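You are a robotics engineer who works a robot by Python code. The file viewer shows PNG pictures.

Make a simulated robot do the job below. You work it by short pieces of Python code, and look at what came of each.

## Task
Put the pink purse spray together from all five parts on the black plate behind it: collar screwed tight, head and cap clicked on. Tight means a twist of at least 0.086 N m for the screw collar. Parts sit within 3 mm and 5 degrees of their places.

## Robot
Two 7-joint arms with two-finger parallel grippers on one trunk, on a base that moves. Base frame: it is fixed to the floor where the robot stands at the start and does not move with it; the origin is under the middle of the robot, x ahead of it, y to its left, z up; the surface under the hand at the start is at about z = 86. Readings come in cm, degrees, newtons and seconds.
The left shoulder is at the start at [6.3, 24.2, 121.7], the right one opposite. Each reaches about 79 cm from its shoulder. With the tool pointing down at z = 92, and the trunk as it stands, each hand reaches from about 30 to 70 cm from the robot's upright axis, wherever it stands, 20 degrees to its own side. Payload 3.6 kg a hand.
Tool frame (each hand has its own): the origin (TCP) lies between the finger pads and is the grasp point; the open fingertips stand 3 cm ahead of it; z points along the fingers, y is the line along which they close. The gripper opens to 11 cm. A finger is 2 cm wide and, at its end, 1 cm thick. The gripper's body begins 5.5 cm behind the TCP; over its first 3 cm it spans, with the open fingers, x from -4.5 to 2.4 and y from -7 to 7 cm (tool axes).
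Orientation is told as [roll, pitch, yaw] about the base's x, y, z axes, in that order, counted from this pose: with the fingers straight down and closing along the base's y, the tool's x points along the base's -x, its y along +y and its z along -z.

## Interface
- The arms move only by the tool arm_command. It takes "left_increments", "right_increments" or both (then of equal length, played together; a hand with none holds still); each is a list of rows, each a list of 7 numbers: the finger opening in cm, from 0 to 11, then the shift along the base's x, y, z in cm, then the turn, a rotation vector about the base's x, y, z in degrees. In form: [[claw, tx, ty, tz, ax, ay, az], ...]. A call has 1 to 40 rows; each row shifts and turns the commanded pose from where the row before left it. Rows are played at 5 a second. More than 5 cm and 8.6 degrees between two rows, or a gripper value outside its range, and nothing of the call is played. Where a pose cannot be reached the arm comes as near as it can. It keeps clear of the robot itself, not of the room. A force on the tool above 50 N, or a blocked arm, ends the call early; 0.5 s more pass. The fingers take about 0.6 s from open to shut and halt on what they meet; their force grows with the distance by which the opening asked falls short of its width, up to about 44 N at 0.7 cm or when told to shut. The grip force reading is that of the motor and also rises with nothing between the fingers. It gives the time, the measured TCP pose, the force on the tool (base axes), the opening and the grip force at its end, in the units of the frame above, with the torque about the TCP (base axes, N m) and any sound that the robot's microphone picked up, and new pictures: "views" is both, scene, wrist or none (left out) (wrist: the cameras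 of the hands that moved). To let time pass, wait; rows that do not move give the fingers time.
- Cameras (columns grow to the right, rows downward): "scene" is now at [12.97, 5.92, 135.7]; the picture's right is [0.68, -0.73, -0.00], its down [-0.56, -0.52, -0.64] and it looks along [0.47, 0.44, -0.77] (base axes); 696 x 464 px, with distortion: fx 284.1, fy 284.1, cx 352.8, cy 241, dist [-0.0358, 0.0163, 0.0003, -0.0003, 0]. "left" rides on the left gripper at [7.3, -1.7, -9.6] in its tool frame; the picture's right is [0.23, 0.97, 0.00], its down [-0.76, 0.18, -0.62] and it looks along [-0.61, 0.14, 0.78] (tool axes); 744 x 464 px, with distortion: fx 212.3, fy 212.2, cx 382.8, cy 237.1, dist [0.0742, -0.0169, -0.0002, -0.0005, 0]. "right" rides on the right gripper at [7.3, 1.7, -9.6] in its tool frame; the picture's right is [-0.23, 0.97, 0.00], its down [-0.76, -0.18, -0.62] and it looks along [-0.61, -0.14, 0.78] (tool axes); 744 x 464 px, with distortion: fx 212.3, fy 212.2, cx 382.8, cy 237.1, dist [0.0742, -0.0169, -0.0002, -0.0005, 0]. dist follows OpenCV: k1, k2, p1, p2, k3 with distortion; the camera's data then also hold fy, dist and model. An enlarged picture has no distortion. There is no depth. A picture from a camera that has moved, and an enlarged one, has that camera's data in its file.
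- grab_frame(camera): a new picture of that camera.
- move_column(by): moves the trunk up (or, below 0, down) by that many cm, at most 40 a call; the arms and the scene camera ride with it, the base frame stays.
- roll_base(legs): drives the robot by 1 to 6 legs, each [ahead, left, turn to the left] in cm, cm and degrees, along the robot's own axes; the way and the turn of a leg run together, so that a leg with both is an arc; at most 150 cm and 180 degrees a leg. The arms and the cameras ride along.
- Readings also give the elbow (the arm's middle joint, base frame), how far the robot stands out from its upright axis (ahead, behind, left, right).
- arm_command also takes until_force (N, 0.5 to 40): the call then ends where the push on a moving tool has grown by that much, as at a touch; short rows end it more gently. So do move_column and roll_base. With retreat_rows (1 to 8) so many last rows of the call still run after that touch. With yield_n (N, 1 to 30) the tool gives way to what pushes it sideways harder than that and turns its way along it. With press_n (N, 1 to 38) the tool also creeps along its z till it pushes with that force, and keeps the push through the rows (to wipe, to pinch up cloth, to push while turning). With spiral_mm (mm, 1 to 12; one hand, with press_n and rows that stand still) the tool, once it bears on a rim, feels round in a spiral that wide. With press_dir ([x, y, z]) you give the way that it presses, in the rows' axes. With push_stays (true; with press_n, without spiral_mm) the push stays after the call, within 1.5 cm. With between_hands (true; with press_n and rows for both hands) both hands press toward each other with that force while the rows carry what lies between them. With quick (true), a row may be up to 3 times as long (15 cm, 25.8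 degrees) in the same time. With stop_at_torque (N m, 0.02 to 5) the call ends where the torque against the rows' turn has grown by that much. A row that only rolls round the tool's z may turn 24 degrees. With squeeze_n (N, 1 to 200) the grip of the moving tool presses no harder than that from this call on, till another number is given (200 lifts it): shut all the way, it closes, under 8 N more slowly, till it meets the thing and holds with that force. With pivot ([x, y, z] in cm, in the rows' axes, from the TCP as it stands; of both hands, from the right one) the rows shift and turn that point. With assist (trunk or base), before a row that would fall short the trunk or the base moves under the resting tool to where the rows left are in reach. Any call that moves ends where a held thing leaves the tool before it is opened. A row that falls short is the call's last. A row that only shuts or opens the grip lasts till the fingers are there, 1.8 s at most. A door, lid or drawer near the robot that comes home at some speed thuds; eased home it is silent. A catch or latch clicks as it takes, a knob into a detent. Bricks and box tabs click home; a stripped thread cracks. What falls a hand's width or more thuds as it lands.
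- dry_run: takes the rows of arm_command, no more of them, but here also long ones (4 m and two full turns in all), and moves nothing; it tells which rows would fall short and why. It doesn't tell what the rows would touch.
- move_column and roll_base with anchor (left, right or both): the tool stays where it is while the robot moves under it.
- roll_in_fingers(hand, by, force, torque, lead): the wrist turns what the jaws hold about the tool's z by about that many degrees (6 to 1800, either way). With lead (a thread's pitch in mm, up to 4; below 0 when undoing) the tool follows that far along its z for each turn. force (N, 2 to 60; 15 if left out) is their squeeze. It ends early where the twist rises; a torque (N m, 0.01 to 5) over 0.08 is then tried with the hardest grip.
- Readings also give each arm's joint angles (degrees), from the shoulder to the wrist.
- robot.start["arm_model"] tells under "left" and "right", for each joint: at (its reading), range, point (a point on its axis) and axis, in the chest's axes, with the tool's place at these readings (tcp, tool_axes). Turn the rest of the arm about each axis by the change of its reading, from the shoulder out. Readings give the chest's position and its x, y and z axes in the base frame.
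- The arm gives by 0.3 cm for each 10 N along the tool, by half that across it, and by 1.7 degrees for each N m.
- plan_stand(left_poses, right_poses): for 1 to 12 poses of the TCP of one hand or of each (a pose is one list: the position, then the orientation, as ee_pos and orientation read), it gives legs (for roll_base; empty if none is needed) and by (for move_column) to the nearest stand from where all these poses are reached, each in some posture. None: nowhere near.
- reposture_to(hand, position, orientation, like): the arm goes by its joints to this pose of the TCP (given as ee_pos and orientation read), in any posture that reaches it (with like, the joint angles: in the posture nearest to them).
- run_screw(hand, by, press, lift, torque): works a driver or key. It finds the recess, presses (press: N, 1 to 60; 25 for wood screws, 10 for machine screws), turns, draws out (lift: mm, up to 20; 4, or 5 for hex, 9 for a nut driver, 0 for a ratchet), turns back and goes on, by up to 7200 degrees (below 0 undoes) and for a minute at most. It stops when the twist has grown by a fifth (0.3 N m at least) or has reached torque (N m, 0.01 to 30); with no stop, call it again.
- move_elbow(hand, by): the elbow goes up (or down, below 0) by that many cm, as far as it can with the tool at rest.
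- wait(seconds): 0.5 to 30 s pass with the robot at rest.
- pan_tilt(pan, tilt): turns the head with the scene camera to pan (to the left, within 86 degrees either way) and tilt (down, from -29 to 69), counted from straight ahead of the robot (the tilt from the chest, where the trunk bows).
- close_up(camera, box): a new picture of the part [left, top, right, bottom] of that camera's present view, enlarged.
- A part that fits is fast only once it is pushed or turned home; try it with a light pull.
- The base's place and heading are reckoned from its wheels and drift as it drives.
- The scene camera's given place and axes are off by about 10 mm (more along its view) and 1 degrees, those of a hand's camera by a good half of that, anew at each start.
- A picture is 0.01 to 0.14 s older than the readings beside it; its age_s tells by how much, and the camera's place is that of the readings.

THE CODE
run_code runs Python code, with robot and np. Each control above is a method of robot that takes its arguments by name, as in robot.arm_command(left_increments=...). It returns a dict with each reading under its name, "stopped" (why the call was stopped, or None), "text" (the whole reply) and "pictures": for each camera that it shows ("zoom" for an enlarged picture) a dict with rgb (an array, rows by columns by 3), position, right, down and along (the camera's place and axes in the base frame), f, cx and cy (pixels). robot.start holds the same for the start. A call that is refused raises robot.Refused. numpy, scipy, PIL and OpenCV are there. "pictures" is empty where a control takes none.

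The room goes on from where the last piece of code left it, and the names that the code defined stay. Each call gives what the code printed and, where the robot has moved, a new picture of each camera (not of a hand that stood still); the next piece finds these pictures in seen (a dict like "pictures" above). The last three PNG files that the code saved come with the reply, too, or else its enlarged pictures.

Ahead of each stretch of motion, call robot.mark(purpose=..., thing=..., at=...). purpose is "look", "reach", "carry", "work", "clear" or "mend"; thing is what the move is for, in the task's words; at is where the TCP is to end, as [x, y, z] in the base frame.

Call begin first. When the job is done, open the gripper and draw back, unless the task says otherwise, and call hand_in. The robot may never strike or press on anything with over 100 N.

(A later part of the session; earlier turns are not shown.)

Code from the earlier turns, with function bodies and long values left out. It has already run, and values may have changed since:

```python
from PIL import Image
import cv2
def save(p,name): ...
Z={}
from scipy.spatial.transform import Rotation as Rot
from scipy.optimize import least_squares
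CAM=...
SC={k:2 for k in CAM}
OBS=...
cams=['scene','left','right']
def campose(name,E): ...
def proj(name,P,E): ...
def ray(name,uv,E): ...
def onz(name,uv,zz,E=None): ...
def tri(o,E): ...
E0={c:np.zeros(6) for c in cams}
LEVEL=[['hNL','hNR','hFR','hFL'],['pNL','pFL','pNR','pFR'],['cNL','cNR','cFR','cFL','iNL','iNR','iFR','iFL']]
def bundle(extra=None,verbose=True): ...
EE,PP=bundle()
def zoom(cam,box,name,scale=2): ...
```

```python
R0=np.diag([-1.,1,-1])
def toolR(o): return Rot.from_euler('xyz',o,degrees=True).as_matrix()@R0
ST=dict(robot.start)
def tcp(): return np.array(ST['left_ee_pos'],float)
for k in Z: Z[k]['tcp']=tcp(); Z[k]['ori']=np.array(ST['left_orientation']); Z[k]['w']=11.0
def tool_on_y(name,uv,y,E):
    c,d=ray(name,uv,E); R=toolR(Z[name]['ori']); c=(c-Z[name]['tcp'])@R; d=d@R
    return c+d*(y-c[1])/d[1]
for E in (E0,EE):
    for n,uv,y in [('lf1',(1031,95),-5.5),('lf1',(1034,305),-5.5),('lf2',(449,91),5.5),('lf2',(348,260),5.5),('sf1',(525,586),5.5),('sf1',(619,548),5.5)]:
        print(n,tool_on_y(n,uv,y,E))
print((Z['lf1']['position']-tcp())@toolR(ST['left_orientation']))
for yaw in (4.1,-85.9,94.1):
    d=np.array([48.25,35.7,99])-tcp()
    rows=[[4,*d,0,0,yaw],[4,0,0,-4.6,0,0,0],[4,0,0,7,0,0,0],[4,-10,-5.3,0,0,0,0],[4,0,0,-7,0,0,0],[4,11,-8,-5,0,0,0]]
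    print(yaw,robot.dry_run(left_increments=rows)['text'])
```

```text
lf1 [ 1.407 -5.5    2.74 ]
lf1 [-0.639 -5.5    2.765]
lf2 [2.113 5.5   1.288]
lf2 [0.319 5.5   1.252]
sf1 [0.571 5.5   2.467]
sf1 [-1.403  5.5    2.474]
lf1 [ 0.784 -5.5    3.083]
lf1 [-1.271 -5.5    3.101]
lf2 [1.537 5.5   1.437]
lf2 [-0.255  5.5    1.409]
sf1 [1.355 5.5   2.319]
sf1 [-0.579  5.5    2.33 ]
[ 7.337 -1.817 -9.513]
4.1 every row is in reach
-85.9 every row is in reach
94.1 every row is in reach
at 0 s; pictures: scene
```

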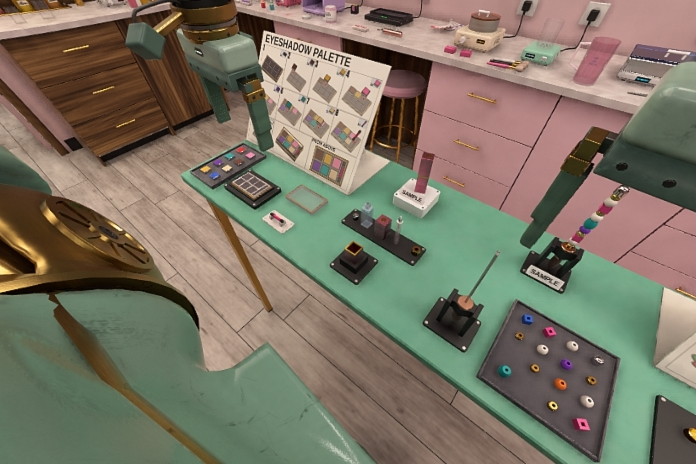

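```python
FOBS=[('lf1',(1031,95),1,-1),('lf1',(1034,305),-1,-1),('lf2',(449,91),1,1),('lf2',(348,260),-1,1),('sf1',(525,586),1,1),('sf1',(619,548),-1,1)]
SIG={}
def bundle(extra=None,verbose=True,show=None):
    names=[k for k in OBS if len(OBS[k])>1]
    x0=np.concatenate([np.zeros(18),[0.98,2.8,0]]+[tri(OBS[k],E0) for k in names])
    def un(x): return {c:x[6*i:6*i+6] for i,c in enumerate(cams)},{k:x[21+3*i:24+3*i] for i,k in enumerate(names)},x[18:21]
    def fpt(n,sx,sy,F): return Z[n]['tcp']+toolR(Z[n]['ori'])@np.array([sx*F[0],sy*(Z[n]['w']/2+F[2]),F[1]])
    def res(x):
        E,P,F=un(x); r=[]
        for k in names:
            for n,uv in OBS[k].items():
                dist=np.linalg.norm(P[k]-Z[n]['position'])
                r+=list((proj(n,P[k],E)-uv)/(Z[n]['f']*SC[n])*dist/SIG.get(k,0.03))
        for n,uv,sx,sy in FOBS:
            p=fpt(n,sx,sy,F); dist=np.linalg.norm(p-Z[n]['position'])
            r+=list((proj(n,p,E)-uv)/(Z[n]['f']*SC[n])*dist/0.05)
        r+=[(F[0]-.98)/.05,(F[1]-3)/.4,F[2]/.05]
        r+=list(E['scene']/[.7,.7,1.2,.7,.7,.7])+list(E['left']/[.35,.35,.6,.4,.4,.4])+list(E['right']/[.35,.35,.6,.4,.4,.4])
        for g in LEVEL:
            zs=np.array([P[k][2] for k in g if k in P]); r+=list((zs-zs.mean())/0.02)
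        if extra: r+=list(extra(E,P))
        return np.array(r)
    s=least_squares(res,x0,loss='soft_l1'); E,P,F=un(s.x)
    if verbose:
        print('cost',s.cost,'F',F)
        for c in cams: print(c,E[c])
        for k in names:
            if show is None or k in show: print(k,P[k],{n:np.round(proj(n,P[k],E)-uv,0).astype(int).tolist() for n,uv in OBS[k].items()})
        print([ (n,np.round(proj(n,fpt(n,sx,sy,F),E)-uv,0).astype(int).tolist()) for n,uv,sx,sy in FOBS])
    return E,P,F
for k in ['kNL','kNR','kFR','kFL','vNR','vtop','ptip']: SIG[k]=0.1
EE,PP,FF=bundle()
```

```text
cost 18.326837877926287 F [0.962 2.713 0.094]
scene [-0.229 -0.579  0.79  -0.563 -0.435 -0.36 ]
left [-0.465  0.127  1.057  0.091 -0.228  0.038]
right [ 0.045 -0.338 -0.191  0.127  0.126 -0.86 ]
hNL [34.954 33.062 86.682] {'s2': [1, 0], 'l1': [0, 0], 'r1': [0, 0]}
hNR [35.42  26.752 86.679] {'s2': [1, 0], 'l1': [0, -1], 'r1': [0, 0]}
hFR [41.729 27.221 86.679] {'s2': [1, 1], 'r1': [0, 0], 's3': [0, 0], 'r2': [0, 1]}
pNL [45.46  40.112 86.689] {'z1': [0, 0], 'l1': [0, 0], 'r2': [0, 1], 'r1': [0, -1]}
pFL [49.884 40.455 86.693] {'s1': [1, 0], 'l1': [0, -1]}
pNR [46.858 21.3   86.688] {'s3': [1, 0], 'l1': [0, 0], 'r2': [1, 0]}
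pFR [51.268 21.623 86.691] {'s3': [1, 0], 'l1': [0, 0], 'r2': [0, 0]}
cNL [36.944 31.377 91.639] {'s2': [-1, 0], 'l1': [-2, 1], 'r1': [0, 0]}
cNR [37.132 28.743 91.658] {'s2': [0, -1], 'l1': [0, 0], 'r1': [0, 0]}
cFR [39.737 28.93  91.667] {'s2': [1, -1], 'l1': [1, 0], 'r1': [-1, 0]}
cFL [39.536 31.534 91.664] {'s2': [0, 0], 'l1': [0, 0], 'r1': [0, 0]}
iNL [37.176 31.138 91.655] {'s2': [2, 0], 'r1': [0, 0]}
iNR [37.326 28.981 91.659] {'s2': [0, 0], 'r1': [0, 0]}
iFR [39.504 29.142 91.659] {'s2': [-1, 0], 'r1': [0, 0]}
iFL [39.343 31.322 91.66 ] {'s2': [-1, 0], 'r1': [0, 0]}
kdisc [48.308 30.835 91.466] {'s1': [0, 0], 'r2': [0, 0]}
kbNL [47.007 32.101 86.621] {'s1': [0, -1], 'r2': [0, 0]}
kbNR [47.218 29.526 86.597] {'s1': [0, -1], 'r2': [0, 0]}
kbFR [49.657 29.592 86.812] {'s1': [0, -2], 'r2': [-1, -1]}
kNL [47.071 32.11  91.243] {'s1': [0, 1], 'r2': [0, 0]}
kNR [47.17  29.505 91.321] {'s1': [0, 3], 'r2': [1, 1]}
kFR [49.594 29.617 91.498] {'s1': [0, -2], 'r2': [-1, -1]}
kFL [49.489 32.188 91.395] {'s1': [0, -1], 'r2': [0, 0]}
vNL [47.08  36.273 92.19 ] {'s1': [-1, 3], 'r2': [0, 0], 'l1': [0, 3]}
vNR [47.18  34.278 92.218] {'s1': [0, 9], 'r2': [2, 2]}
vFR [49.137 34.435 92.294] {'s1': [0, 1], 'r2': [0, 0]}
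vtop [48.088 35.385 93.173] {'s1': [-5, 5], 'r2': [0, 0], 'l1': [-1, 2]}
head [47.779 38.483 87.937] {'s1': [0, 2], 'r2': [0, 0], 'l1': [0, 1]}
collar [49.215 22.273 87.956] {'s3': [-1, 1], 'r2': [0, 1], 'l1': [0, 0]}
ptip [48.576 27.038 94.899] {'s1': [0, 5], 'r2': [1, 1]}
[('lf1', [1, 0]), ('lf1', [1, 2]), ('lf2', [0, -2]), ('lf2', [-2, -2]), ('sf1', [0, 0]), ('sf1', [0, -1])]
at 0 s; pictures: none, as the robot has not moved
```

```python
def addfull(name,p,cam):
    # undistorted helper for whole pictures
    Z[name]=dict(p); CAM[name]=cam; SC[name]=1
DIST={'scene':np.array([-0.0358,0.0163,0.0003,-0.0003,0]),'left':np.array([0.0742,-0.0169,-0.0002,-0.0005,0])}; DIST['right']=DIST['left']
def und(name,uv):
    z=Z[name]; K=np.array([[z['f'],0,z['cx']],[0,z['f'],z['cy']],[0,0,1.]])
    return cv2.undistortPoints(np.array([[uv]],float),K,DIST[CAM[name]],P=K)[0,0]
for c in cams: addfull('F'+c,robot.start['pictures'][c],c)
print('sign foot',onz('Fscene',und('Fscene',(350,193)),86.3),onz('Fscene',und('Fscene',(390,161)),86.3))
for zz in (100,105,110): print('sign top',onz('Fscene',und('Fscene',(391,66)),zz))
print('sample', tri({'z2':(302,228),'lf1':(1069,802)},EE), tri({'z2':(212,313),'lf1':(1051,638)},EE), onz('z2',(394,93),98.5))
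print('rod',tri({'Fscene':und('Fscene',(498,253)),'Fright':und('Fright',(463,203))},EE))
```

```text
sign foot [53.772 46.124 86.3  ] [71.915 47.388 86.3  ]
sign top [ 97.856  69.399 100.   ]
sign top [ 85.964  60.564 105.   ]
sign top [ 74.072  51.73  110.   ]
sample [66.266 35.892 89.149] [58.968 35.321 89.11 ] [64.863 32.304 98.5  ]
rod [ 40.919   8.194 107.674]
at 0 s; pictures: none, as the robot has not moved
```

```python
from scipy.interpolate import PchipInterpolator
CMD={'p':tcp(),'R':Rot.from_euler('xyz',ST['left_orientation'],degrees=True),'w':11.0}
def upd(r,quiet=False):
    for k,v in r.items():
        if k not in('pictures',): ST[k]=v
    if not quiet:
        print('\n'.join(l for l in r['text'].split('\n') if not l.startswith(('right_','trunk','stands','chest axes','head pan'))))
def sync():
    CMD['p']=tcp(); CMD['R']=Rot.from_euler('xyz',ST['left_orientation'],degrees=True)
def plan(p,yaw=None,w=None,n=10,via=(),ease=True,rp=(0,0),turn=None,tspan=(0,1),wspan=(0,1)):
    pts=np.array([CMD['p']]+[np.array(v,float) for v in via]+[np.array(p,float)])
    L=np.r_[0,np.cumsum(np.linalg.norm(np.diff(pts,axis=0),axis=1)+1e-6)]; L/=L[-1]
    f=PchipInterpolator(L,pts)
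    t=np.arange(n+1)/n; s=(1-np.cos(np.pi*t))/2 if ease else t
    P=f(s)
    Rt=CMD['R'] if yaw is None else Rot.from_euler('xyz',[rp[0],rp[1],yaw],degrees=True)
    rv=(Rt*CMD['R'].inv()).as_rotvec(degrees=True)
    if turn is not None: rv=np.array([0,0,turn],float); Rt=Rot.from_rotvec(rv,degrees=True)*CMD['R']
    u=np.clip((t-tspan[0])/(tspan[1]-tspan[0]),0,1); 
    if ease: u=0.5*u+0.5*(1-np.cos(np.pi*u))/2
    w1=CMD['w'] if w is None else w
    uw=np.clip((t-wspan[0])/(wspan[1]-wspan[0]),0,1)
    rows=[[float(CMD['w']+(w1-CMD['w'])*uw[i+1]),*map(float,P[i+1]-P[i]),*map(float,rv*(u[i+1]-u[i]))] for i in range(n)]
    return rows,P[-1],Rt,w1
def go(p,yaw=None,w=None,n=10,via=(),ease=True,rp=(0,0),turn=None,tspan=(0,1),wspan=(0,1),hold=0,quiet=False,**kw):
    rows,pe,Rt,w1=plan(p,yaw,w,n,via,ease,rp,turn,tspan,wspan)
    rows+=[[w1,0,0,0,0,0,0]]*hold
    r=robot.arm_command(left_increments=rows,**kw); upd(r,quiet)
    CMD['p'],CMD['R'],CMD['w']=pe,Rt,w1
    if r['stopped']: print('STOPPED',r['stopped']); sync()
    return r
_z=zoom
def zoom(cam,box,name,scale=2):
    r=robot.close_up(camera=cam,box=[int(b) for b in box]); z=r['pictures']['zoom']; Z[name]=z; CAM[name]=cam; SC[name]=scale
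    z['tcp']=tcp(); z['ori']=np.array(ST['left_orientation']); z['w']=ST['left_gripper_width']
    im=Image.fromarray(z['rgb'])
    if scale!=1: im=im.resize((int(im.width*scale),int(im.height*scale)),Image.LANCZOS)
    im.save(name+'.png'); return z
def look(cam,P,half,name,scale=2):
    p=robot.grab_frame(camera=cam)['pictures'][cam]; addfull('_t',p,cam)
    c,R=campose('_t',EE); q=(np.array(P,float)-c)@R
    K=np.array([[p['f'],0,p['cx']],[0,p['f'],p['cy']],[0,0,1.]])
    uv=cv2.projectPoints(q[None],np.zeros(3),np.zeros(3),K,DIST[cam])[0][0,0]
    H,W=p['rgb'].shape[:2]; hx=half*W/H
    x0=np.clip(uv[0]-hx,0,W-2*hx); y0=np.clip(uv[1]-half,0,H-2*half)
    return zoom(cam,[x0,y0,x0+2*hx,y0+2*half],name,scale)
robot.mark(purpose='reach',thing='glass vial of the purse spray',at=[48.1,35.35,94.3])
r=go([48.1,35.35,98.5],yaw=-85.8,w=4.0,n=15,via=[[45.5,37.2,104]],wspan=(0,.7))
```

```text
clock: 4.0
left_ee_pos: [48.06, 35.3, 98.59]
left_orientation: [-0.2, 0.1, -85.8]
left_contact_force: [0.4, 0.9, -0.8]
left_torque: [0.03, -0.01, 0.01]
left_gripper_width: 4.0
left_grip_force: 0.1
left_joint angles: [-50.0, 129.8, 34.8, 99.1, 128.0, -71.0, -32.4]
left_elbow: [25.36, 46.97, 131.29]
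left joints allow a turn about the tool's z of: [150.0, -220.0]
robot x, y, heading: [0.15, 0.03, -0.2]
chest position: [4.46, 0.01, 121.75]
at 4 s; pictures: scene, left
```

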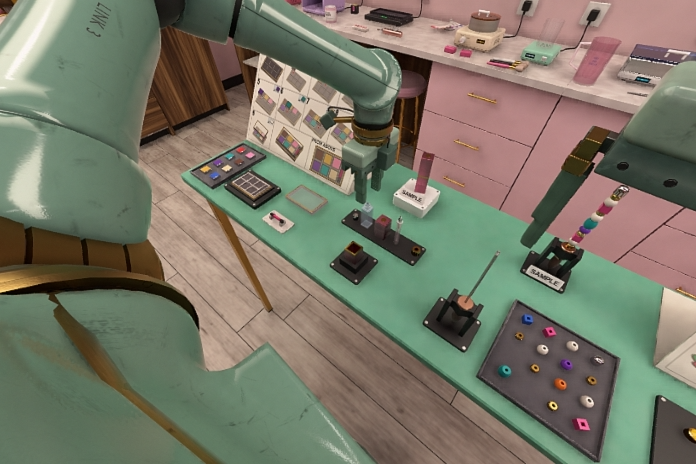

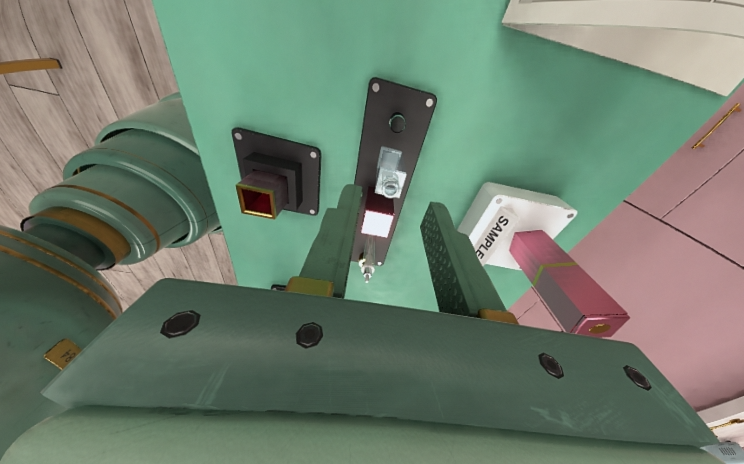

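```python
zoom('left',[340,70,450,205],'a1')
zoom('left',[222,120,332,228],'a2')
zoom('left',[330,170,460,292],'a3')
for n in ('a1','a2','a3'):
    print(n,{k:np.round(proj(n,PP[k],EE)).astype(int).tolist() for k in PP if (0<proj(n,PP[k],EE)).all() and (proj(n,PP[k],EE)<[1488,924]).all()})
```

```text
a1 {'pNL': [616, 91], 'pFL': [988, 193], 'kbNL': [566, 765], 'kbNR': [537, 916], 'kNL': [551, 924], 'vNL': [650, 627], 'vNR': [605, 805], 'vFR': [779, 844], 'vtop': [718, 775], 'head': [767, 334]}
a2 {'hNL': [439, 126], 'hNR': [524, 655], 'hFR': [1037, 754], 'cNL': [410, 522], 'cNR': [455, 766], 'cFR': [727, 817], 'cFL': [706, 586], 'iNL': [438, 553], 'iNR': [474, 751], 'iFR': [704, 794], 'iFL': [684, 600]}
a3 {'hFR': [128, 293], 'pNR': [388, 645], 'pFR': [632, 686], 'kdisc': [610, 391], 'kbNL': [554, 96], 'kbNR': [523, 256], 'kbFR': [682, 303], 'kNL': [538, 265], 'kNR': [493, 446], 'kFR': [681, 494], 'kFL': [740, 320], 'vNR': [596, 139], 'vFR': [781, 180], 'vtop': [717, 106], 'collar': [526, 687], 'ptip': [534, 816]}
at 4 s; pictures: a1.png, a2.png, a3.png
```

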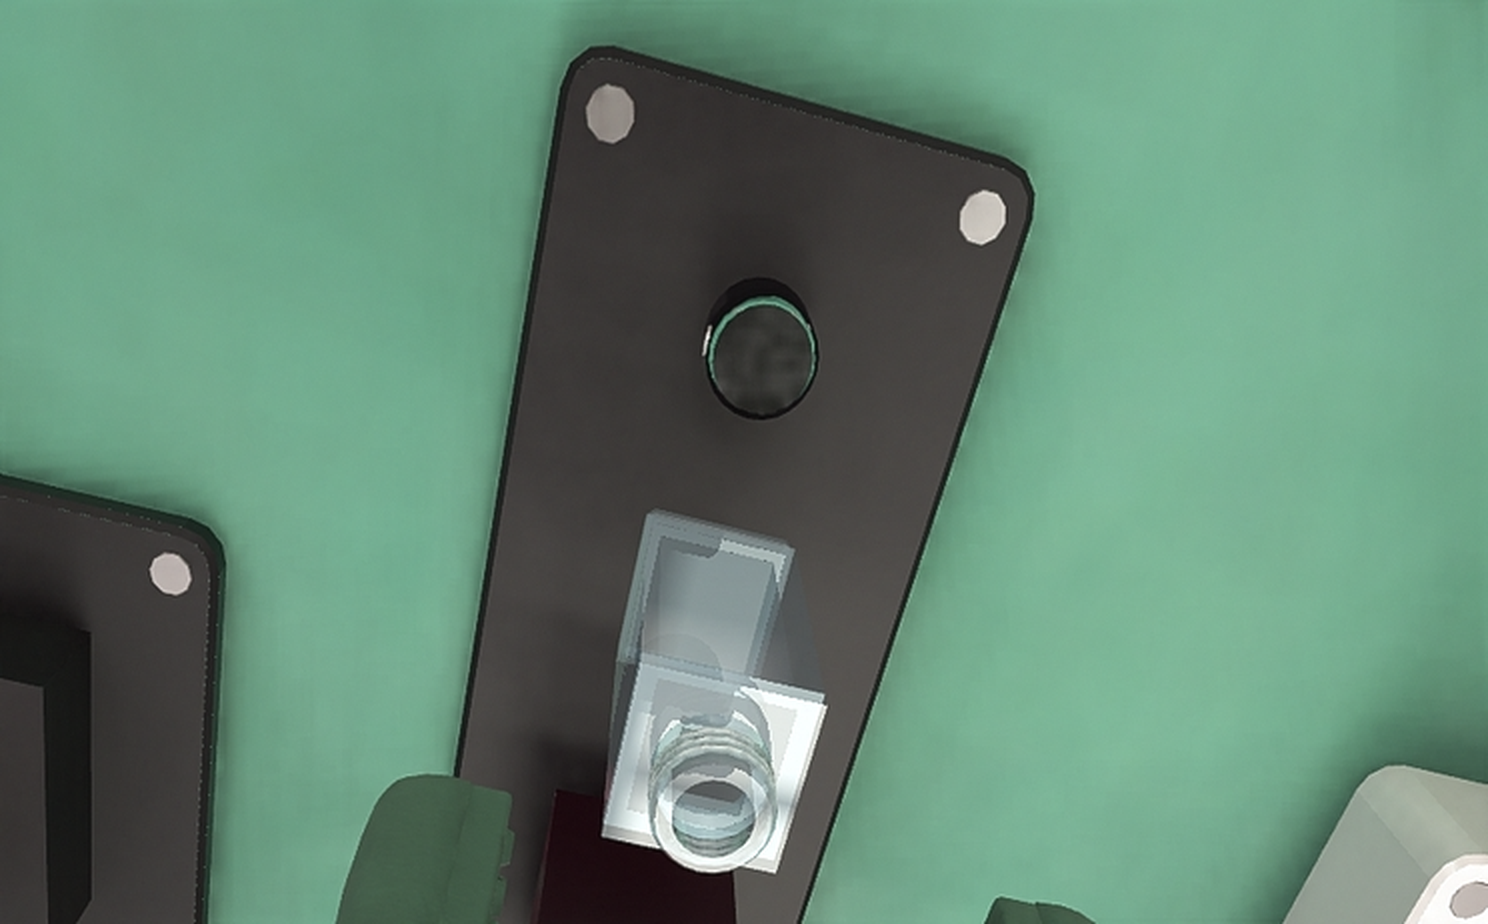

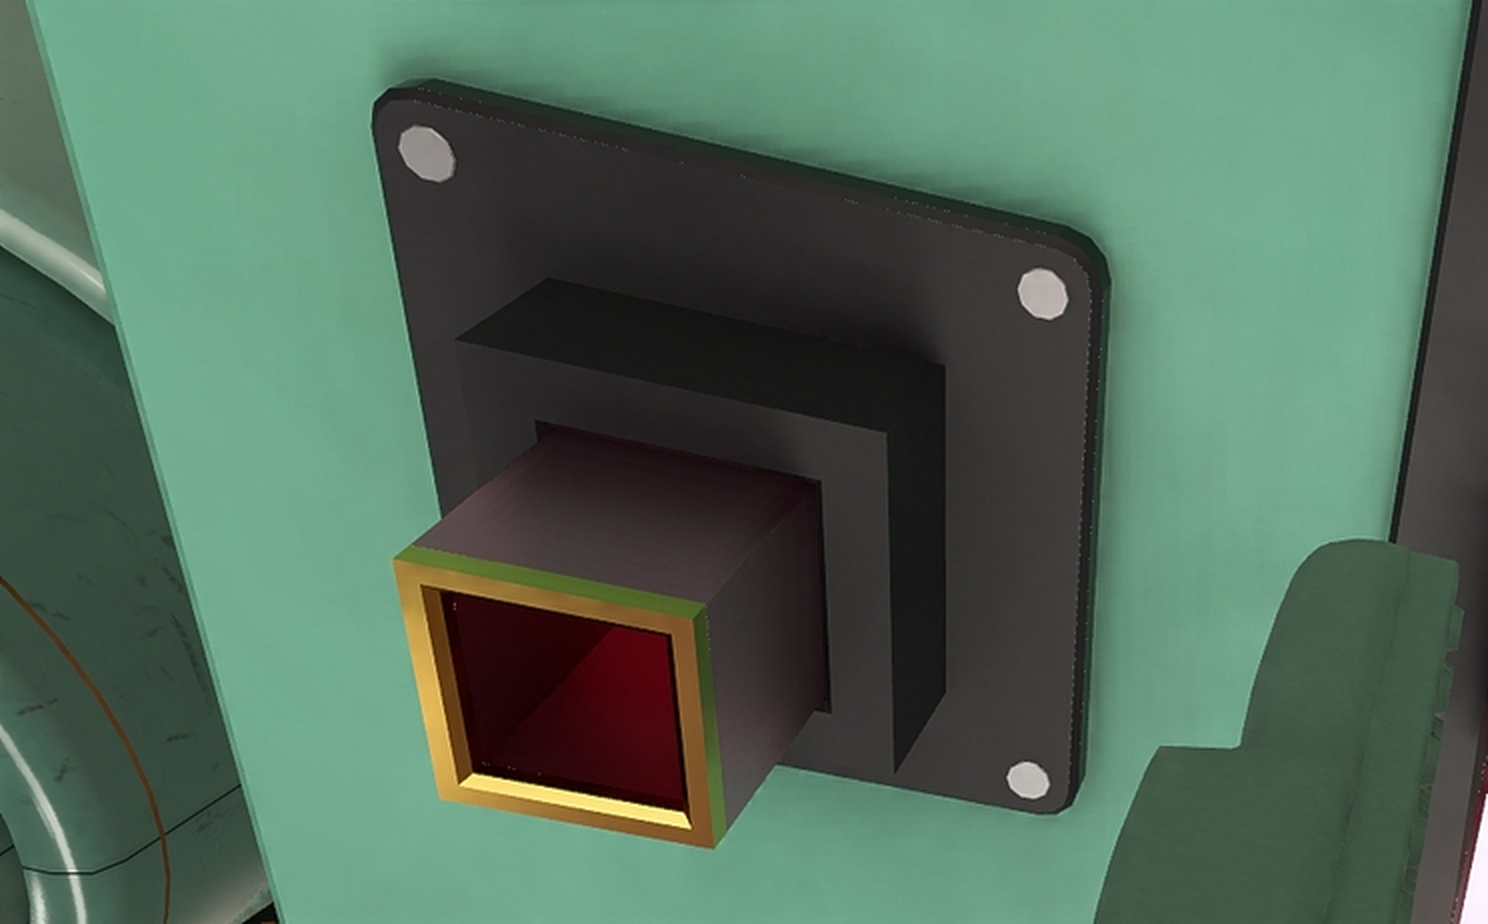

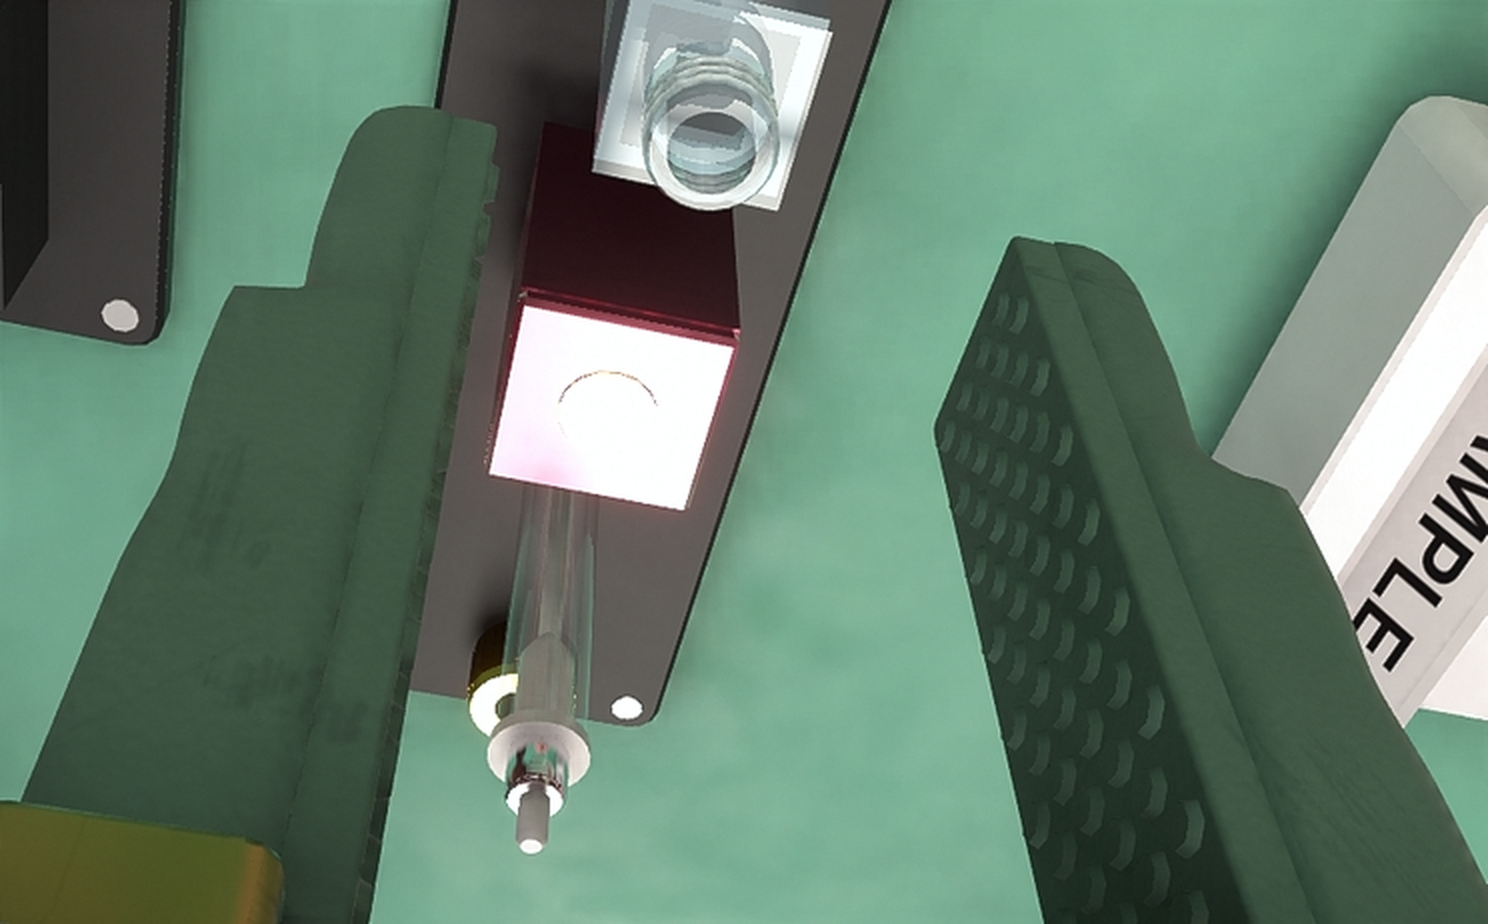

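```python
for n in ('l1','a1','a3'):
    z=Z[n]; R=toolR(z['ori']); print(n,(z['position']-z['tcp'])@R, z['right']@R, z['along']@R, z['position'],z['right'],z['along'])
def addobs(n,d):
    for k,uv in d.items(): OBS.setdefault(k,{})[n]=uv
addobs('l1',{'hFL':(870,480)})
addobs('a1',{'pNL':(610,113),'pFL':(982,217),'hFL':(170,573),'head':(763,359),'vtop':(713,815),'vNR':(601,836),'vFR':(775,873),'vNL':(642,664)})
addobs('a2',{'hNL':(427,153),'hFL':(1043,293),'hFR':(1028,779),'cNL':(394,560),'cNR':(440,798),'cFR':(714,849),'cFL':(693,619),'iNL':(420,585),'iNR':(459,786),'iFR':(692,829)})
addobs('a3',{'hFR':(120,315),'pFR':(627,708),'kdisc':(607,415),'kbNL':(544,123),'ptip':(531,846)})
FOBS+=[('a3',(497,127),1,-1),('a3',(1014,237),1,1),('a3',(933,432),-1,1)]
SIG['vNL']=.1
EE,PP,FF=bundle()
z=look('scene',[48,35.3,95],28,'as'); print(z['position'],z['along'])
z=look('right',[48,35.3,95],36,'ar'); print(z['position'],z['along'])
```

```text
l1 [ 7.337 -1.817 -9.513] [0.226 0.974 0.   ] [-0.606  0.141  0.783] [ 24.21  45.64 124.14] [-0.228  0.974 -0.   ] [ 0.607  0.142 -0.782]
a1 [ 7.177 -1.684 -9.702] [ 0.227  0.974 -0.   ] [-0.607  0.141  0.782] [ 45.89  42.32 108.31] [ 0.955  0.297 -0.003] [ 0.182 -0.594 -0.784]
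a3 [ 7.177 -1.684 -9.702] [ 0.227  0.974 -0.   ] [-0.607  0.141  0.782] [ 45.89  42.32 108.31] [ 0.955  0.297 -0.003] [ 0.182 -0.594 -0.784]
cost 48.53647040594992 F [0.959 2.372 0.096]
scene [-0.409 -0.779  0.669 -0.394 -0.26  -0.464]
left [-0.457  0.179  0.771 -0.164 -0.593 -0.124]
right [ 0.11  -0.228 -0.546  0.002  0.22  -0.75 ]
hNL [34.896 32.952 87.498] {'s2': [-1, -1], 'l1': [0, 0], 'r1': [0, 0], 'a2': [0, 0]}
hNR [35.355 26.699 87.494] {'s2': [1, -1], 'l1': [0, -1], 'r1': [1, 1]}
hFR [41.594 27.147 87.518] {'s2': [0, 1], 'r1': [0, -1], 's3': [0, 1], 'r2': [0, 0], 'a2': [1, 0], 'a3': [1, 0]}
pNL [45.303 39.925 87.552] {'z1': [0, -1], 'l1': [0, 1], 'r2': [0, 1], 'r1': [0, -1], 'a1': [-2, 1]}
pFL [49.656 40.245 87.569] {'s1': [0, 0], 'l1': [0, 0], 'a1': [0, 0]}
pNR [46.669 21.276 87.564] {'s3': [2, 0], 'l1': [0, -1], 'r2': [1, 1]}
pFR [51.032 21.588 87.577] {'s3': [2, 1], 'l1': [0, -1], 'r2': [0, 0], 'a3': [1, 0]}
cNL [36.854 31.268 92.406] {'s2': [-1, -1], 'l1': [-5, 2], 'r1': [0, 0], 'a2': [-1, -3]}
cNR [37.036 28.672 92.413] {'s2': [-1, -1], 'l1': [-2, 0], 'r1': [0, -1], 'a2': [1, -1]}
cFR [39.621 28.859 92.422] {'s2': [1, 0], 'l1': [0, 0], 'r1': [0, -1], 'a2': [0, -1]}
cFL [39.431 31.446 92.414] {'s2': [-1, 0], 'l1': [0, 1], 'r1': [0, 0], 'a2': [-2, 0]}
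iNL [37.078 31.046 92.413] {'s2': [2, 0], 'r1': [1, -1], 'a2': [2, 1]}
iNR [37.227 28.891 92.427] {'s2': [0, 0], 'r1': [-1, 0], 'a2': [0, -2]}
iFR [39.397 29.059 92.422] {'s2': [0, -1], 'r1': [-1, 1], 'a2': [-2, -3]}
iFL [39.235 31.228 92.419] {'s2': [-1, -1], 'r1': [0, 0]}
kdisc [48.166 30.79  92.186] {'s1': [-1, 0], 'r2': [0, 0], 'a3': [-1, 0]}
kbNL [46.798 31.95  87.527] {'s1': [0, -1], 'r2': [0, -1], 'a3': [1, 1]}
kbNR [47.038 29.431 87.456] {'s1': [0, 0], 'r2': [0, 0]}
kbFR [49.456 29.497 87.671] {'s1': [0, -2], 'r2': [-1, -1]}
kNL [46.903 32.014 92.019] {'s1': [0, 0], 'r2': [0, 0]}
kNR [47.004 29.436 92.086] {'s1': [0, 4], 'r2': [1, 1]}
kFR [49.41  29.549 92.265] {'s1': [0, -2], 'r2': [0, -1]}
kFL [49.302 32.093 92.172] {'s1': [0, -1], 'r2': [0, 0]}
vNL [46.907 36.13  92.97 ] {'s1': [-1, 3], 'r2': [0, 0], 'l1': [-1, 5], 'a1': [-4, -3]}
vNR [47.04  34.185 92.969] {'s1': [1, 8], 'r2': [1, 3], 'a1': [-2, -2]}
vFR [48.976 34.348 93.035] {'s1': [0, 1], 'r2': [0, 1], 'a1': [-1, 0]}
vtop [47.916 35.252 93.947] {'s1': [-4, 4], 'r2': [0, 1], 'l1': [-1, 4], 'a1': [-4, -5]}
head [47.61  38.323 88.77 ] {'s1': [-1, 1], 'r2': [0, 0], 'l1': [1, 2], 'a1': [-2, 1]}
collar [49.003 22.238 88.821] {'s3': [0, 2], 'r2': [1, 1], 'l1': [0, 0]}
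ptip [48.432 27.014 95.598] {'s1': [1, 4], 'r2': [1, 3], 'a3': [-2, -2]}
hFL [41.149 33.406 87.506] {'l1': [0, 0], 'a1': [1, 0], 'a2': [0, 0]}
[('lf1', [12, 13]), ('lf1', [12, 13]), ('lf2', [11, 12]), ('lf2', [8, 9]), ('sf1', [0, 1]), ('sf1', [0, 1]), ('a3', [-3, -21]), ('a3', [-3, -20]), ('a3', [0, -24])]
[ 12.99   5.91 135.7 ] [ 0.469  0.437 -0.768]
[ 27.64   1.97 129.34] [ 0.606 -0.142 -0.783]
at 4 s; pictures: as.png, ar.png
```

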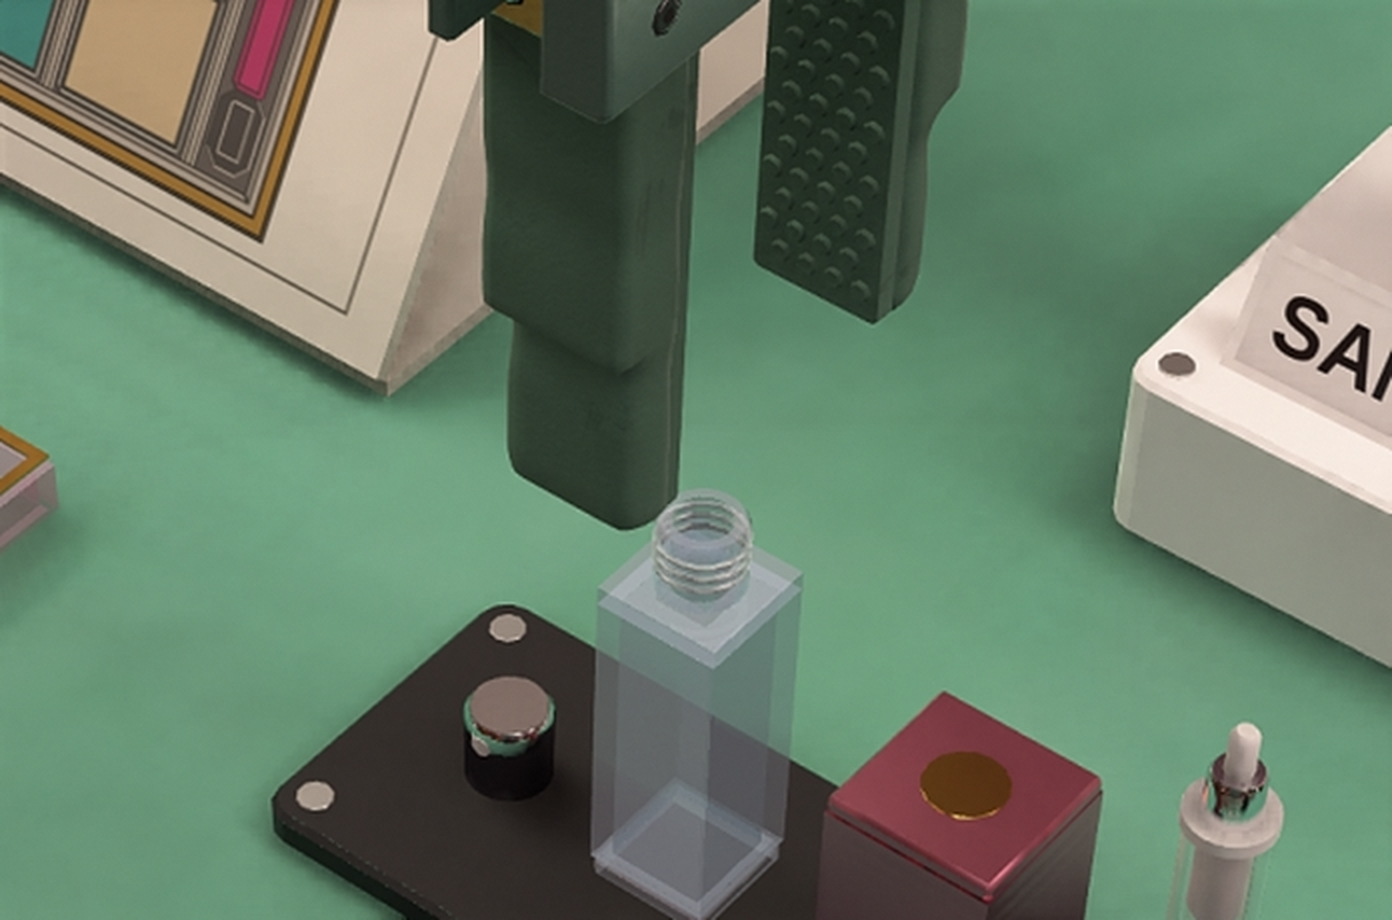

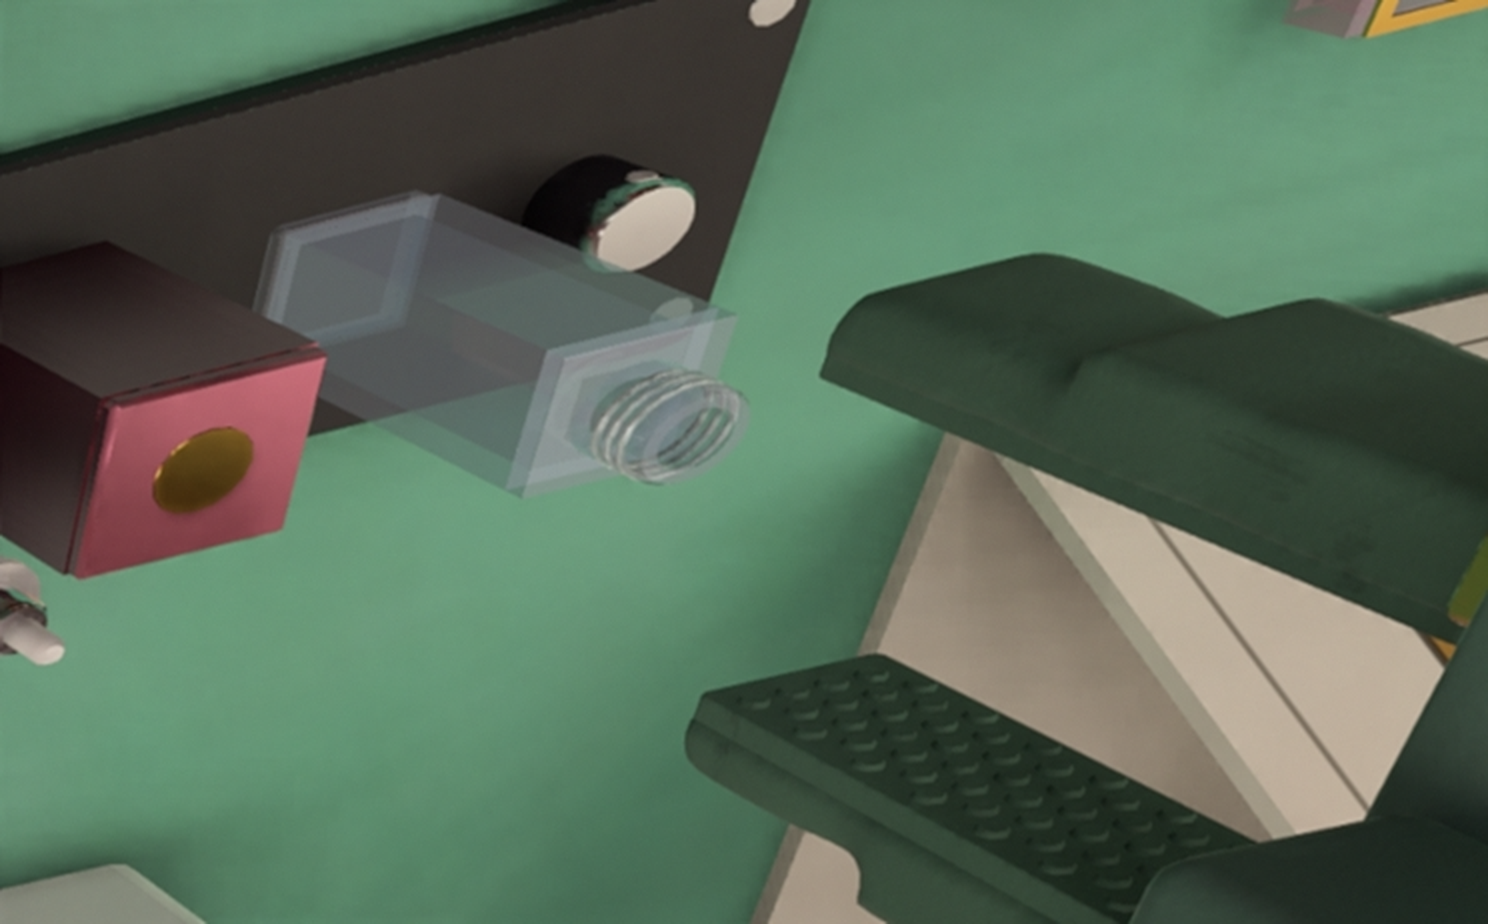

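```python
MP=np.array([7.27,-1.7,-9.6]); MR=np.array([[0.2267,0.974,0],[-0.7617,0.1775,-0.6231],[-0.6069,0.1413,0.7821]]).T
u,s,vt=np.linalg.svd(MR); MR=u@vt
def stn(n): return tuple(np.round(Z[n]['tcp'],2))
BASE={'scene':Z['s1'],'right':Z['r1']}
def ortho(z):
    R=np.array([z['right'],z['down'],z['along']]).T; u,s,vt=np.linalg.svd(R); return u@vt
BR={k:ortho(v) for k,v in BASE.items()}
def rv(v): return cv2.Rodrigues(np.radians(np.asarray(v,float)))[0]
def toolpose(n,E):
    z=Z[n]; d=E.get(stn(n),np.zeros(6))
    if 'TR' not in z: z['TR']=toolR(z['ori'])
    return z['tcp']+d[:3], rv(d[3:])@z['TR']
def campose(name,E):
    cam=CAM[name]; e=E[cam]
    if cam=='left':
        p,T=toolpose(name,E); c=p+T@MP; R=T@MR
    else:
        c=BASE[cam]['position']; R=BR[cam]
        if (cam,stn(name)) in E: e=e+np.r_[0,0,0,E[(cam,stn(name))],0]
    return c+R@e[:3], R@rv(e[3:6])
def addfull(name,p,cam):
    Z[name]=dict(p); CAM[name]=cam; SC[name]=1; z=Z[name]; z['tcp']=tcp(); z['ori']=np.array(ST['left_orientation']); z['w']=ST['left_gripper_width']
def fpt(n,sx,sy,F,E):
    p,T=toolpose(n,E); return p+T@np.array([sx*F[0],sy*(Z[n]['w']/2+F[2]),F[1]])
def bundle(extra=None,verbose=True,show=None):
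    names=[k for k in OBS if len(OBS[k])>1]
    ims=sorted({n for k in names for n in OBS[k]}|{f[0] for f in FOBS})
    sts=sorted({stn(n) for n in ims}); fx=sorted({(CAM[n],stn(n)) for n in ims if CAM[n]!='left' and stn(n)!=stn('s1')})
    keys=[(c,6) for c in cams]+[(s,6) for s in sts]+[(s,2) for s in fx]; N=sum(k[1] for k in keys)
    x0=np.concatenate([EE.get(k,np.zeros(m)) for k,m in keys]+[[0.98,2.8,0]]+[tri(OBS[k],EE) for k in names])
    def un(x):
        E={};i=0
        for k,m in keys: E[k]=x[i:i+m]; i+=m
        return E,{k:x[N+3+3*i:N+6+3*i] for i,k in enumerate(names)},x[N:N+3]
    def res(x):
        E,P,F=un(x); r=[]
        for n in ims:
            ks=[k for k in names if n in OBS[k]]; fs=[f for f in FOBS if f[0]==n]
            pts=np.array([P[k] for k in ks]+[fpt(n,f[2],f[3],F,E) for f in fs]); uv=np.array([OBS[k][n] for k in ks]+[f[1] for f in fs]); sg=np.array([SIG.get(k,.025) for k in ks]+[.04]*len(fs))
            dist=np.linalg.norm(pts-Z[n]['position'],axis=1)
            r+=list(((proj(n,pts,E)-uv)*(dist/sg/(Z[n]['f']*SC[n]))[:,None]).ravel())
        r+=[(F[0]-.98)/.05,(F[1]-3)/.3,F[2]/.1]
        r+=list(E['scene']/[.7,.7,1.2,.7,.7,.7])+list(E['left']/[.35,.35,.6,.4,.4,.4])+list(E['right']/[.35,.35,.6,.4,.4,.4])
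        for s in sts: r+=list(E[s]/[.05,.05,.05,.1,.1,.1])
        for s in fx: r+=list(E[s]/.03)
        for g in LEVEL:
            zs=np.array([P[k][2] for k in g if k in P]); r+=list((zs-zs.mean())/0.02)
        if extra: r+=list(extra(E,P))
        return np.array(r)
    s=least_squares(res,x0,loss='soft_l1'); E,P,F=un(s.x)
    if verbose:
        print('cost',s.cost,'F',F)
        for k,m in keys: print(k if isinstance(k,str) else str(k).replace('np.float64',''),E[k])
        for k in names:
            if show is None or k in show: print(k,P[k],{n:np.round(proj(n,P[k],E)-uv,0).astype(int).tolist() for n,uv in OBS[k].items()})
        print([ (n,np.round(proj(n,fpt(n,sx,sy,F,E),E)-uv,0).astype(int).tolist()) for n,uv,sx,sy in FOBS])
    return E,P,F
addobs('as',{'pNL':(315,796),'pFL':(507,628),'kdisc':(966,785)})
addobs('ar',{'kdisc':(203,470),'head':(646,228)})
FOBS+=[('as',(755,262),1,1),('as',(873,324),-1,1),('ar',(703,692),-1,1),('ar',(877,653),1,1),('ar',(820,377),-1,-1)]
del OBS['vNR']['s1']
EE,PP,FF=bundle()
```

```text
cost 25.995344283777925 F [0.953 2.688 0.078]
scene [-0.279 -0.643  0.888 -0.597 -0.46  -0.285]
left [-0.554  0.022  1.107  0.229 -0.277  0.042]
right [ 0.134 -0.383 -0.184  0.227  0.142 -0.812]
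((31.56), (47.47), (114.64)) [-0.012 -0.02   0.014 -0.027  0.033 -0.077]
((48.06), (35.3), (98.59)) [ 0.015  0.012 -0.01  -0.019 -0.024  0.017]
('right', ((48.06), (35.3), (98.59))) [-0.039 -0.012]
('scene', ((48.06), (35.3), (98.59))) [-0.009  0.02 ]
hNL [34.866 33.068 86.847] {'s2': [0, 0], 'l1': [0, 0], 'r1': [0, 0], 'a2': [-2, 0]}
hNR [35.32  26.779 86.847] {'s2': [1, 0], 'l1': [0, -1], 'r1': [0, 0]}
hFR [41.6   27.242 86.843] {'s2': [0, 1], 'r1': [0, -1], 's3': [0, 0], 'r2': [1, 0], 'a2': [0, 1], 'a3': [0, 0]}
pNL [45.322 40.08  86.851] {'z1': [0, 0], 'l1': [0, 0], 'r2': [0, 0], 'r1': [0, -1], 'a1': [0, 1], 'as': [0, 0]}
pFL [49.705 40.404 86.861] {'s1': [0, 0], 'l1': [0, -1], 'a1': [0, 0], 'as': [1, 0]}
pNR [46.697 21.339 86.851] {'s3': [1, 0], 'l1': [0, 0], 'r2': [1, 0]}
pFR [51.082 21.656 86.854] {'s3': [1, 0], 'l1': [0, 0], 'r2': [0, 0], 'a3': [0, 0]}
cNL [36.849 31.368 91.795] {'s2': [-1, 0], 'l1': [-4, 1], 'r1': [0, 0], 'a2': [-1, -3]}
cNR [37.034 28.762 91.799] {'s2': [-1, -1], 'l1': [0, 0], 'r1': [0, 0], 'a2': [1, 0]}
cFR [39.626 28.945 91.809] {'s2': [1, -1], 'l1': [0, 0], 'r1': [0, 0], 'a2': [1, 1]}
cFL [39.433 31.539 91.804] {'s2': [-1, 0], 'l1': [0, 0], 'r1': [0, 0], 'a2': [0, 0]}
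iNL [37.073 31.146 91.801] {'s2': [2, 1], 'r1': [1, -1], 'a2': [2, 1]}
iNR [37.226 28.986 91.811] {'s2': [0, 0], 'r1': [0, 0], 'a2': [0, -1]}
iFR [39.399 29.146 91.808] {'s2': [0, 0], 'r1': [0, 0], 'a2': [-1, -1]}
iFL [39.237 31.322 91.807] {'s2': [-1, 0], 'r1': [0, 0]}
kdisc [48.183 30.861 91.554] {'s1': [-1, 0], 'r2': [0, 0], 'a3': [0, 0], 'as': [0, 0], 'ar': [0, 1]}
kbNL [46.819 32.053 86.844] {'s1': [1, -1], 'r2': [0, -1], 'a3': [1, 0]}
kbNR [47.063 29.528 86.763] {'s1': [0, -1], 'r2': [0, 0]}
kbFR [49.491 29.591 86.975] {'s1': [0, -3], 'r2': [-1, -1]}
kNL [46.93  32.102 91.381] {'s1': [0, 1], 'r2': [0, 0]}
kNR [47.029 29.51  91.454] {'s1': [0, 3], 'r2': [1, 1]}
kFR [49.442 29.619 91.628] {'s1': [0, -2], 'r2': [-1, -1]}
kFL [49.337 32.177 91.529] {'s1': [0, -1], 'r2': [0, 0]}
vNL [46.929 36.227 92.345] {'s1': [-1, 3], 'r2': [0, 0], 'l1': [-2, 3], 'a1': [-1, -5]}
vNR [47.037 34.251 92.331] {'r2': [0, 1], 'a1': [-3, -2]}
vFR [48.996 34.422 92.419] {'s1': [0, 1], 'r2': [0, 1], 'a1': [0, 0]}
vtop [47.943 35.342 93.327] {'s1': [-4, 5], 'r2': [0, 1], 'l1': [-2, 3], 'a1': [-1, -6]}
head [47.639 38.456 88.093] {'s1': [0, 2], 'r2': [0, 0], 'l1': [0, 1], 'a1': [-1, 0], 'ar': [0, 0]}
collar [49.047 22.306 88.107] {'s3': [-1, 1], 'r2': [0, 1], 'l1': [0, 0]}
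ptip [48.454 27.066 94.99 ] {'s1': [0, 5], 'r2': [1, 2], 'a3': [-1, -1]}
hFL [41.145 33.523 86.851] {'l1': [0, 0], 'a1': [1, 0], 'a2': [0, 0]}
[('lf1', [0, 0]), ('lf1', [0, 1]), ('lf2', [0, -1]), ('lf2', [-1, -2]), ('sf1', [1, 0]), ('sf1', [-1, 0]), ('a3', [0, 2]), ('a3', [-2, 1]), ('a3', [1, -4]), ('as', [-1, 1]), ('as', [0, 1]), ('ar', [0, 1]), ('ar', [1, 0]), ('ar', [-1, 0])]
at 4 s; pictures: none, as the robot has not moved
```

```python
SG={'NL':(-1,1),'NR':(-1,-1),'FR':(1,-1),'FL':(1,1)}
def sq(c,s,yaw,k): return np.array(c)+rv([0,0,yaw])@np.array([SG[k][0]*s/2,SG[k][1]*s/2,0])
def fitsq(obs,x0):
    def res(x): return np.concatenate([(proj(n,sq(x[:3],x[3],x[4],k),EE)-uv)*np.linalg.norm(x[:3]-Z[n]['position'])/Z[n]['f']/SC[n]/.02 for n,k,uv in obs])
    s=least_squares(res,x0,loss='soft_l1'); print(s.x,np.round(s.fun,1)); return s.x
vs=fitsq([('s1','NL',(302,236)),('s1','FR',(532,218)),('s1','NR',(433,310)),('a1','NL',(641,662)),('a1','FL',(826,706)),('a1','FR',(775,873)),('a1','NR',(601,836)),('r2','NL',(1345,468)),('r2','FR',(1160,628)),('ar','NL',(737,315)),('ar','FR',(523,498)),('ar','NR',(563,358))],[48,35.3,92.4,2,4])
co=fitsq([(n,k[1:],uv) for k in ['cNL','cNR','cFR','cFL'] for n,uv in OBS[k].items()],[38.2,30.1,91.8,2.6,4])
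ci=fitsq([(n,k[1:],uv) for k in ['iNL','iNR','iFR','iFL'] for n,uv in OBS[k].items()],[38.2,30.1,91.8,2.6,4])
def circ(c,r,R=np.eye(3)):
    t=np.linspace(0,2*np.pi,49); return np.array(c)+(R@np.array([r*np.cos(t),r*np.sin(t),0*t])).T
def sqr(c,s,yaw): return np.array([sq(c,s,yaw,k) for k in ['NL','NR','FR','FL','NL']])
def over(n,curves,crop=None,mag=1):
    im=np.array(Image.fromarray(Z[n]['rgb']).resize((Z[n]['rgb'].shape[1]*SC[n]*mag,Z[n]['rgb'].shape[0]*SC[n]*mag),Image.LANCZOS))
    cols=[(255,0,0),(0,0,255),(255,255,0),(255,0,255),(0,255,255),(255,128,0)]
    allp=[]
    for i,c in enumerate(curves):
        p=(proj(n,c,EE)+.5)*mag-.5; allp.append(p); cv2.polylines(im,[np.round(p*16).astype(np.int32)],False,cols[i%6],1,cv2.LINE_AA,4)
    if crop:
        a=np.concatenate(allp); lo=np.maximum(a.min(0)-crop,0).astype(int); hi=(a.max(0)+crop).astype(int); im=im[lo[1]:hi[1],lo[0]:hi[0]]
    return im
def side(ims,name):
    H=max(i.shape[0] for i in ims); Image.fromarray(np.concatenate([np.pad(i,((0,H-i.shape[0]),(0,4),(0,0))) for i in ims],1)).save(name+'.png')
cv=[sqr(vs[:3],vs[3],vs[4]),sqr([*vs[:2],86.8],vs[3],vs[4]),circ([*vs[:2],93.35],.62),circ([*vs[:2],93.35],.43)]
side([over(n,cv,30,2) for n in ('s1','a1','ar')],'o1')
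pp=PP['ptip']
cv=[circ(pp,.19),circ([*pp[:2],94.1],.39),circ([*pp[:2],93.5],.68),circ([*pp[:2],93.3],.68),circ([*pp[:2],86.8],.6),circ([*pp[:2],91.7],.38),circ([*pp[:2],87.5],.14)]
side([over(n,cv,30,2) for n in ('s3','a3','r2')],'o2')
```

```text
[47.963 35.315 92.406  1.931  4.487] [ 0.3  0.6 -0.1  0.9  0.2 -0.1 -0.5  1.1 -0.2 -0.4  0.2 -0.6  0.7  0.1  1.6  1.3 -0.1  0.5 -0.2 -0.8 -1.3 -0.2  1.   0. ]
[38.235 30.152 91.802  2.6    4.14 ] [-0.   0.2 -5.6  1.3 -0.7 -0.1 -0.9 -0.7 -0.4 -0.4 -0.5  0.   0.3 -0.5  0.1  0.3  0.2 -0.2  0.9 -0.6 -0.1 -0.6  0.5 -0.  -0.2 -0.2  0.3  0.5 -0.1  0.4  0.2
 -0.1]
[38.232 30.148 91.812  2.172  4.231] [ 0.4 -0.   2.2 -1.2  0.4  0.7  0.2 -0.2 -0.4  0.3  0.1 -0.3 -0.1 -0.3 -0.2  0.2 -1.  -0.6 -0.4 -0.  -0.8  0.2]
at 4 s; pictures: o2.png
```

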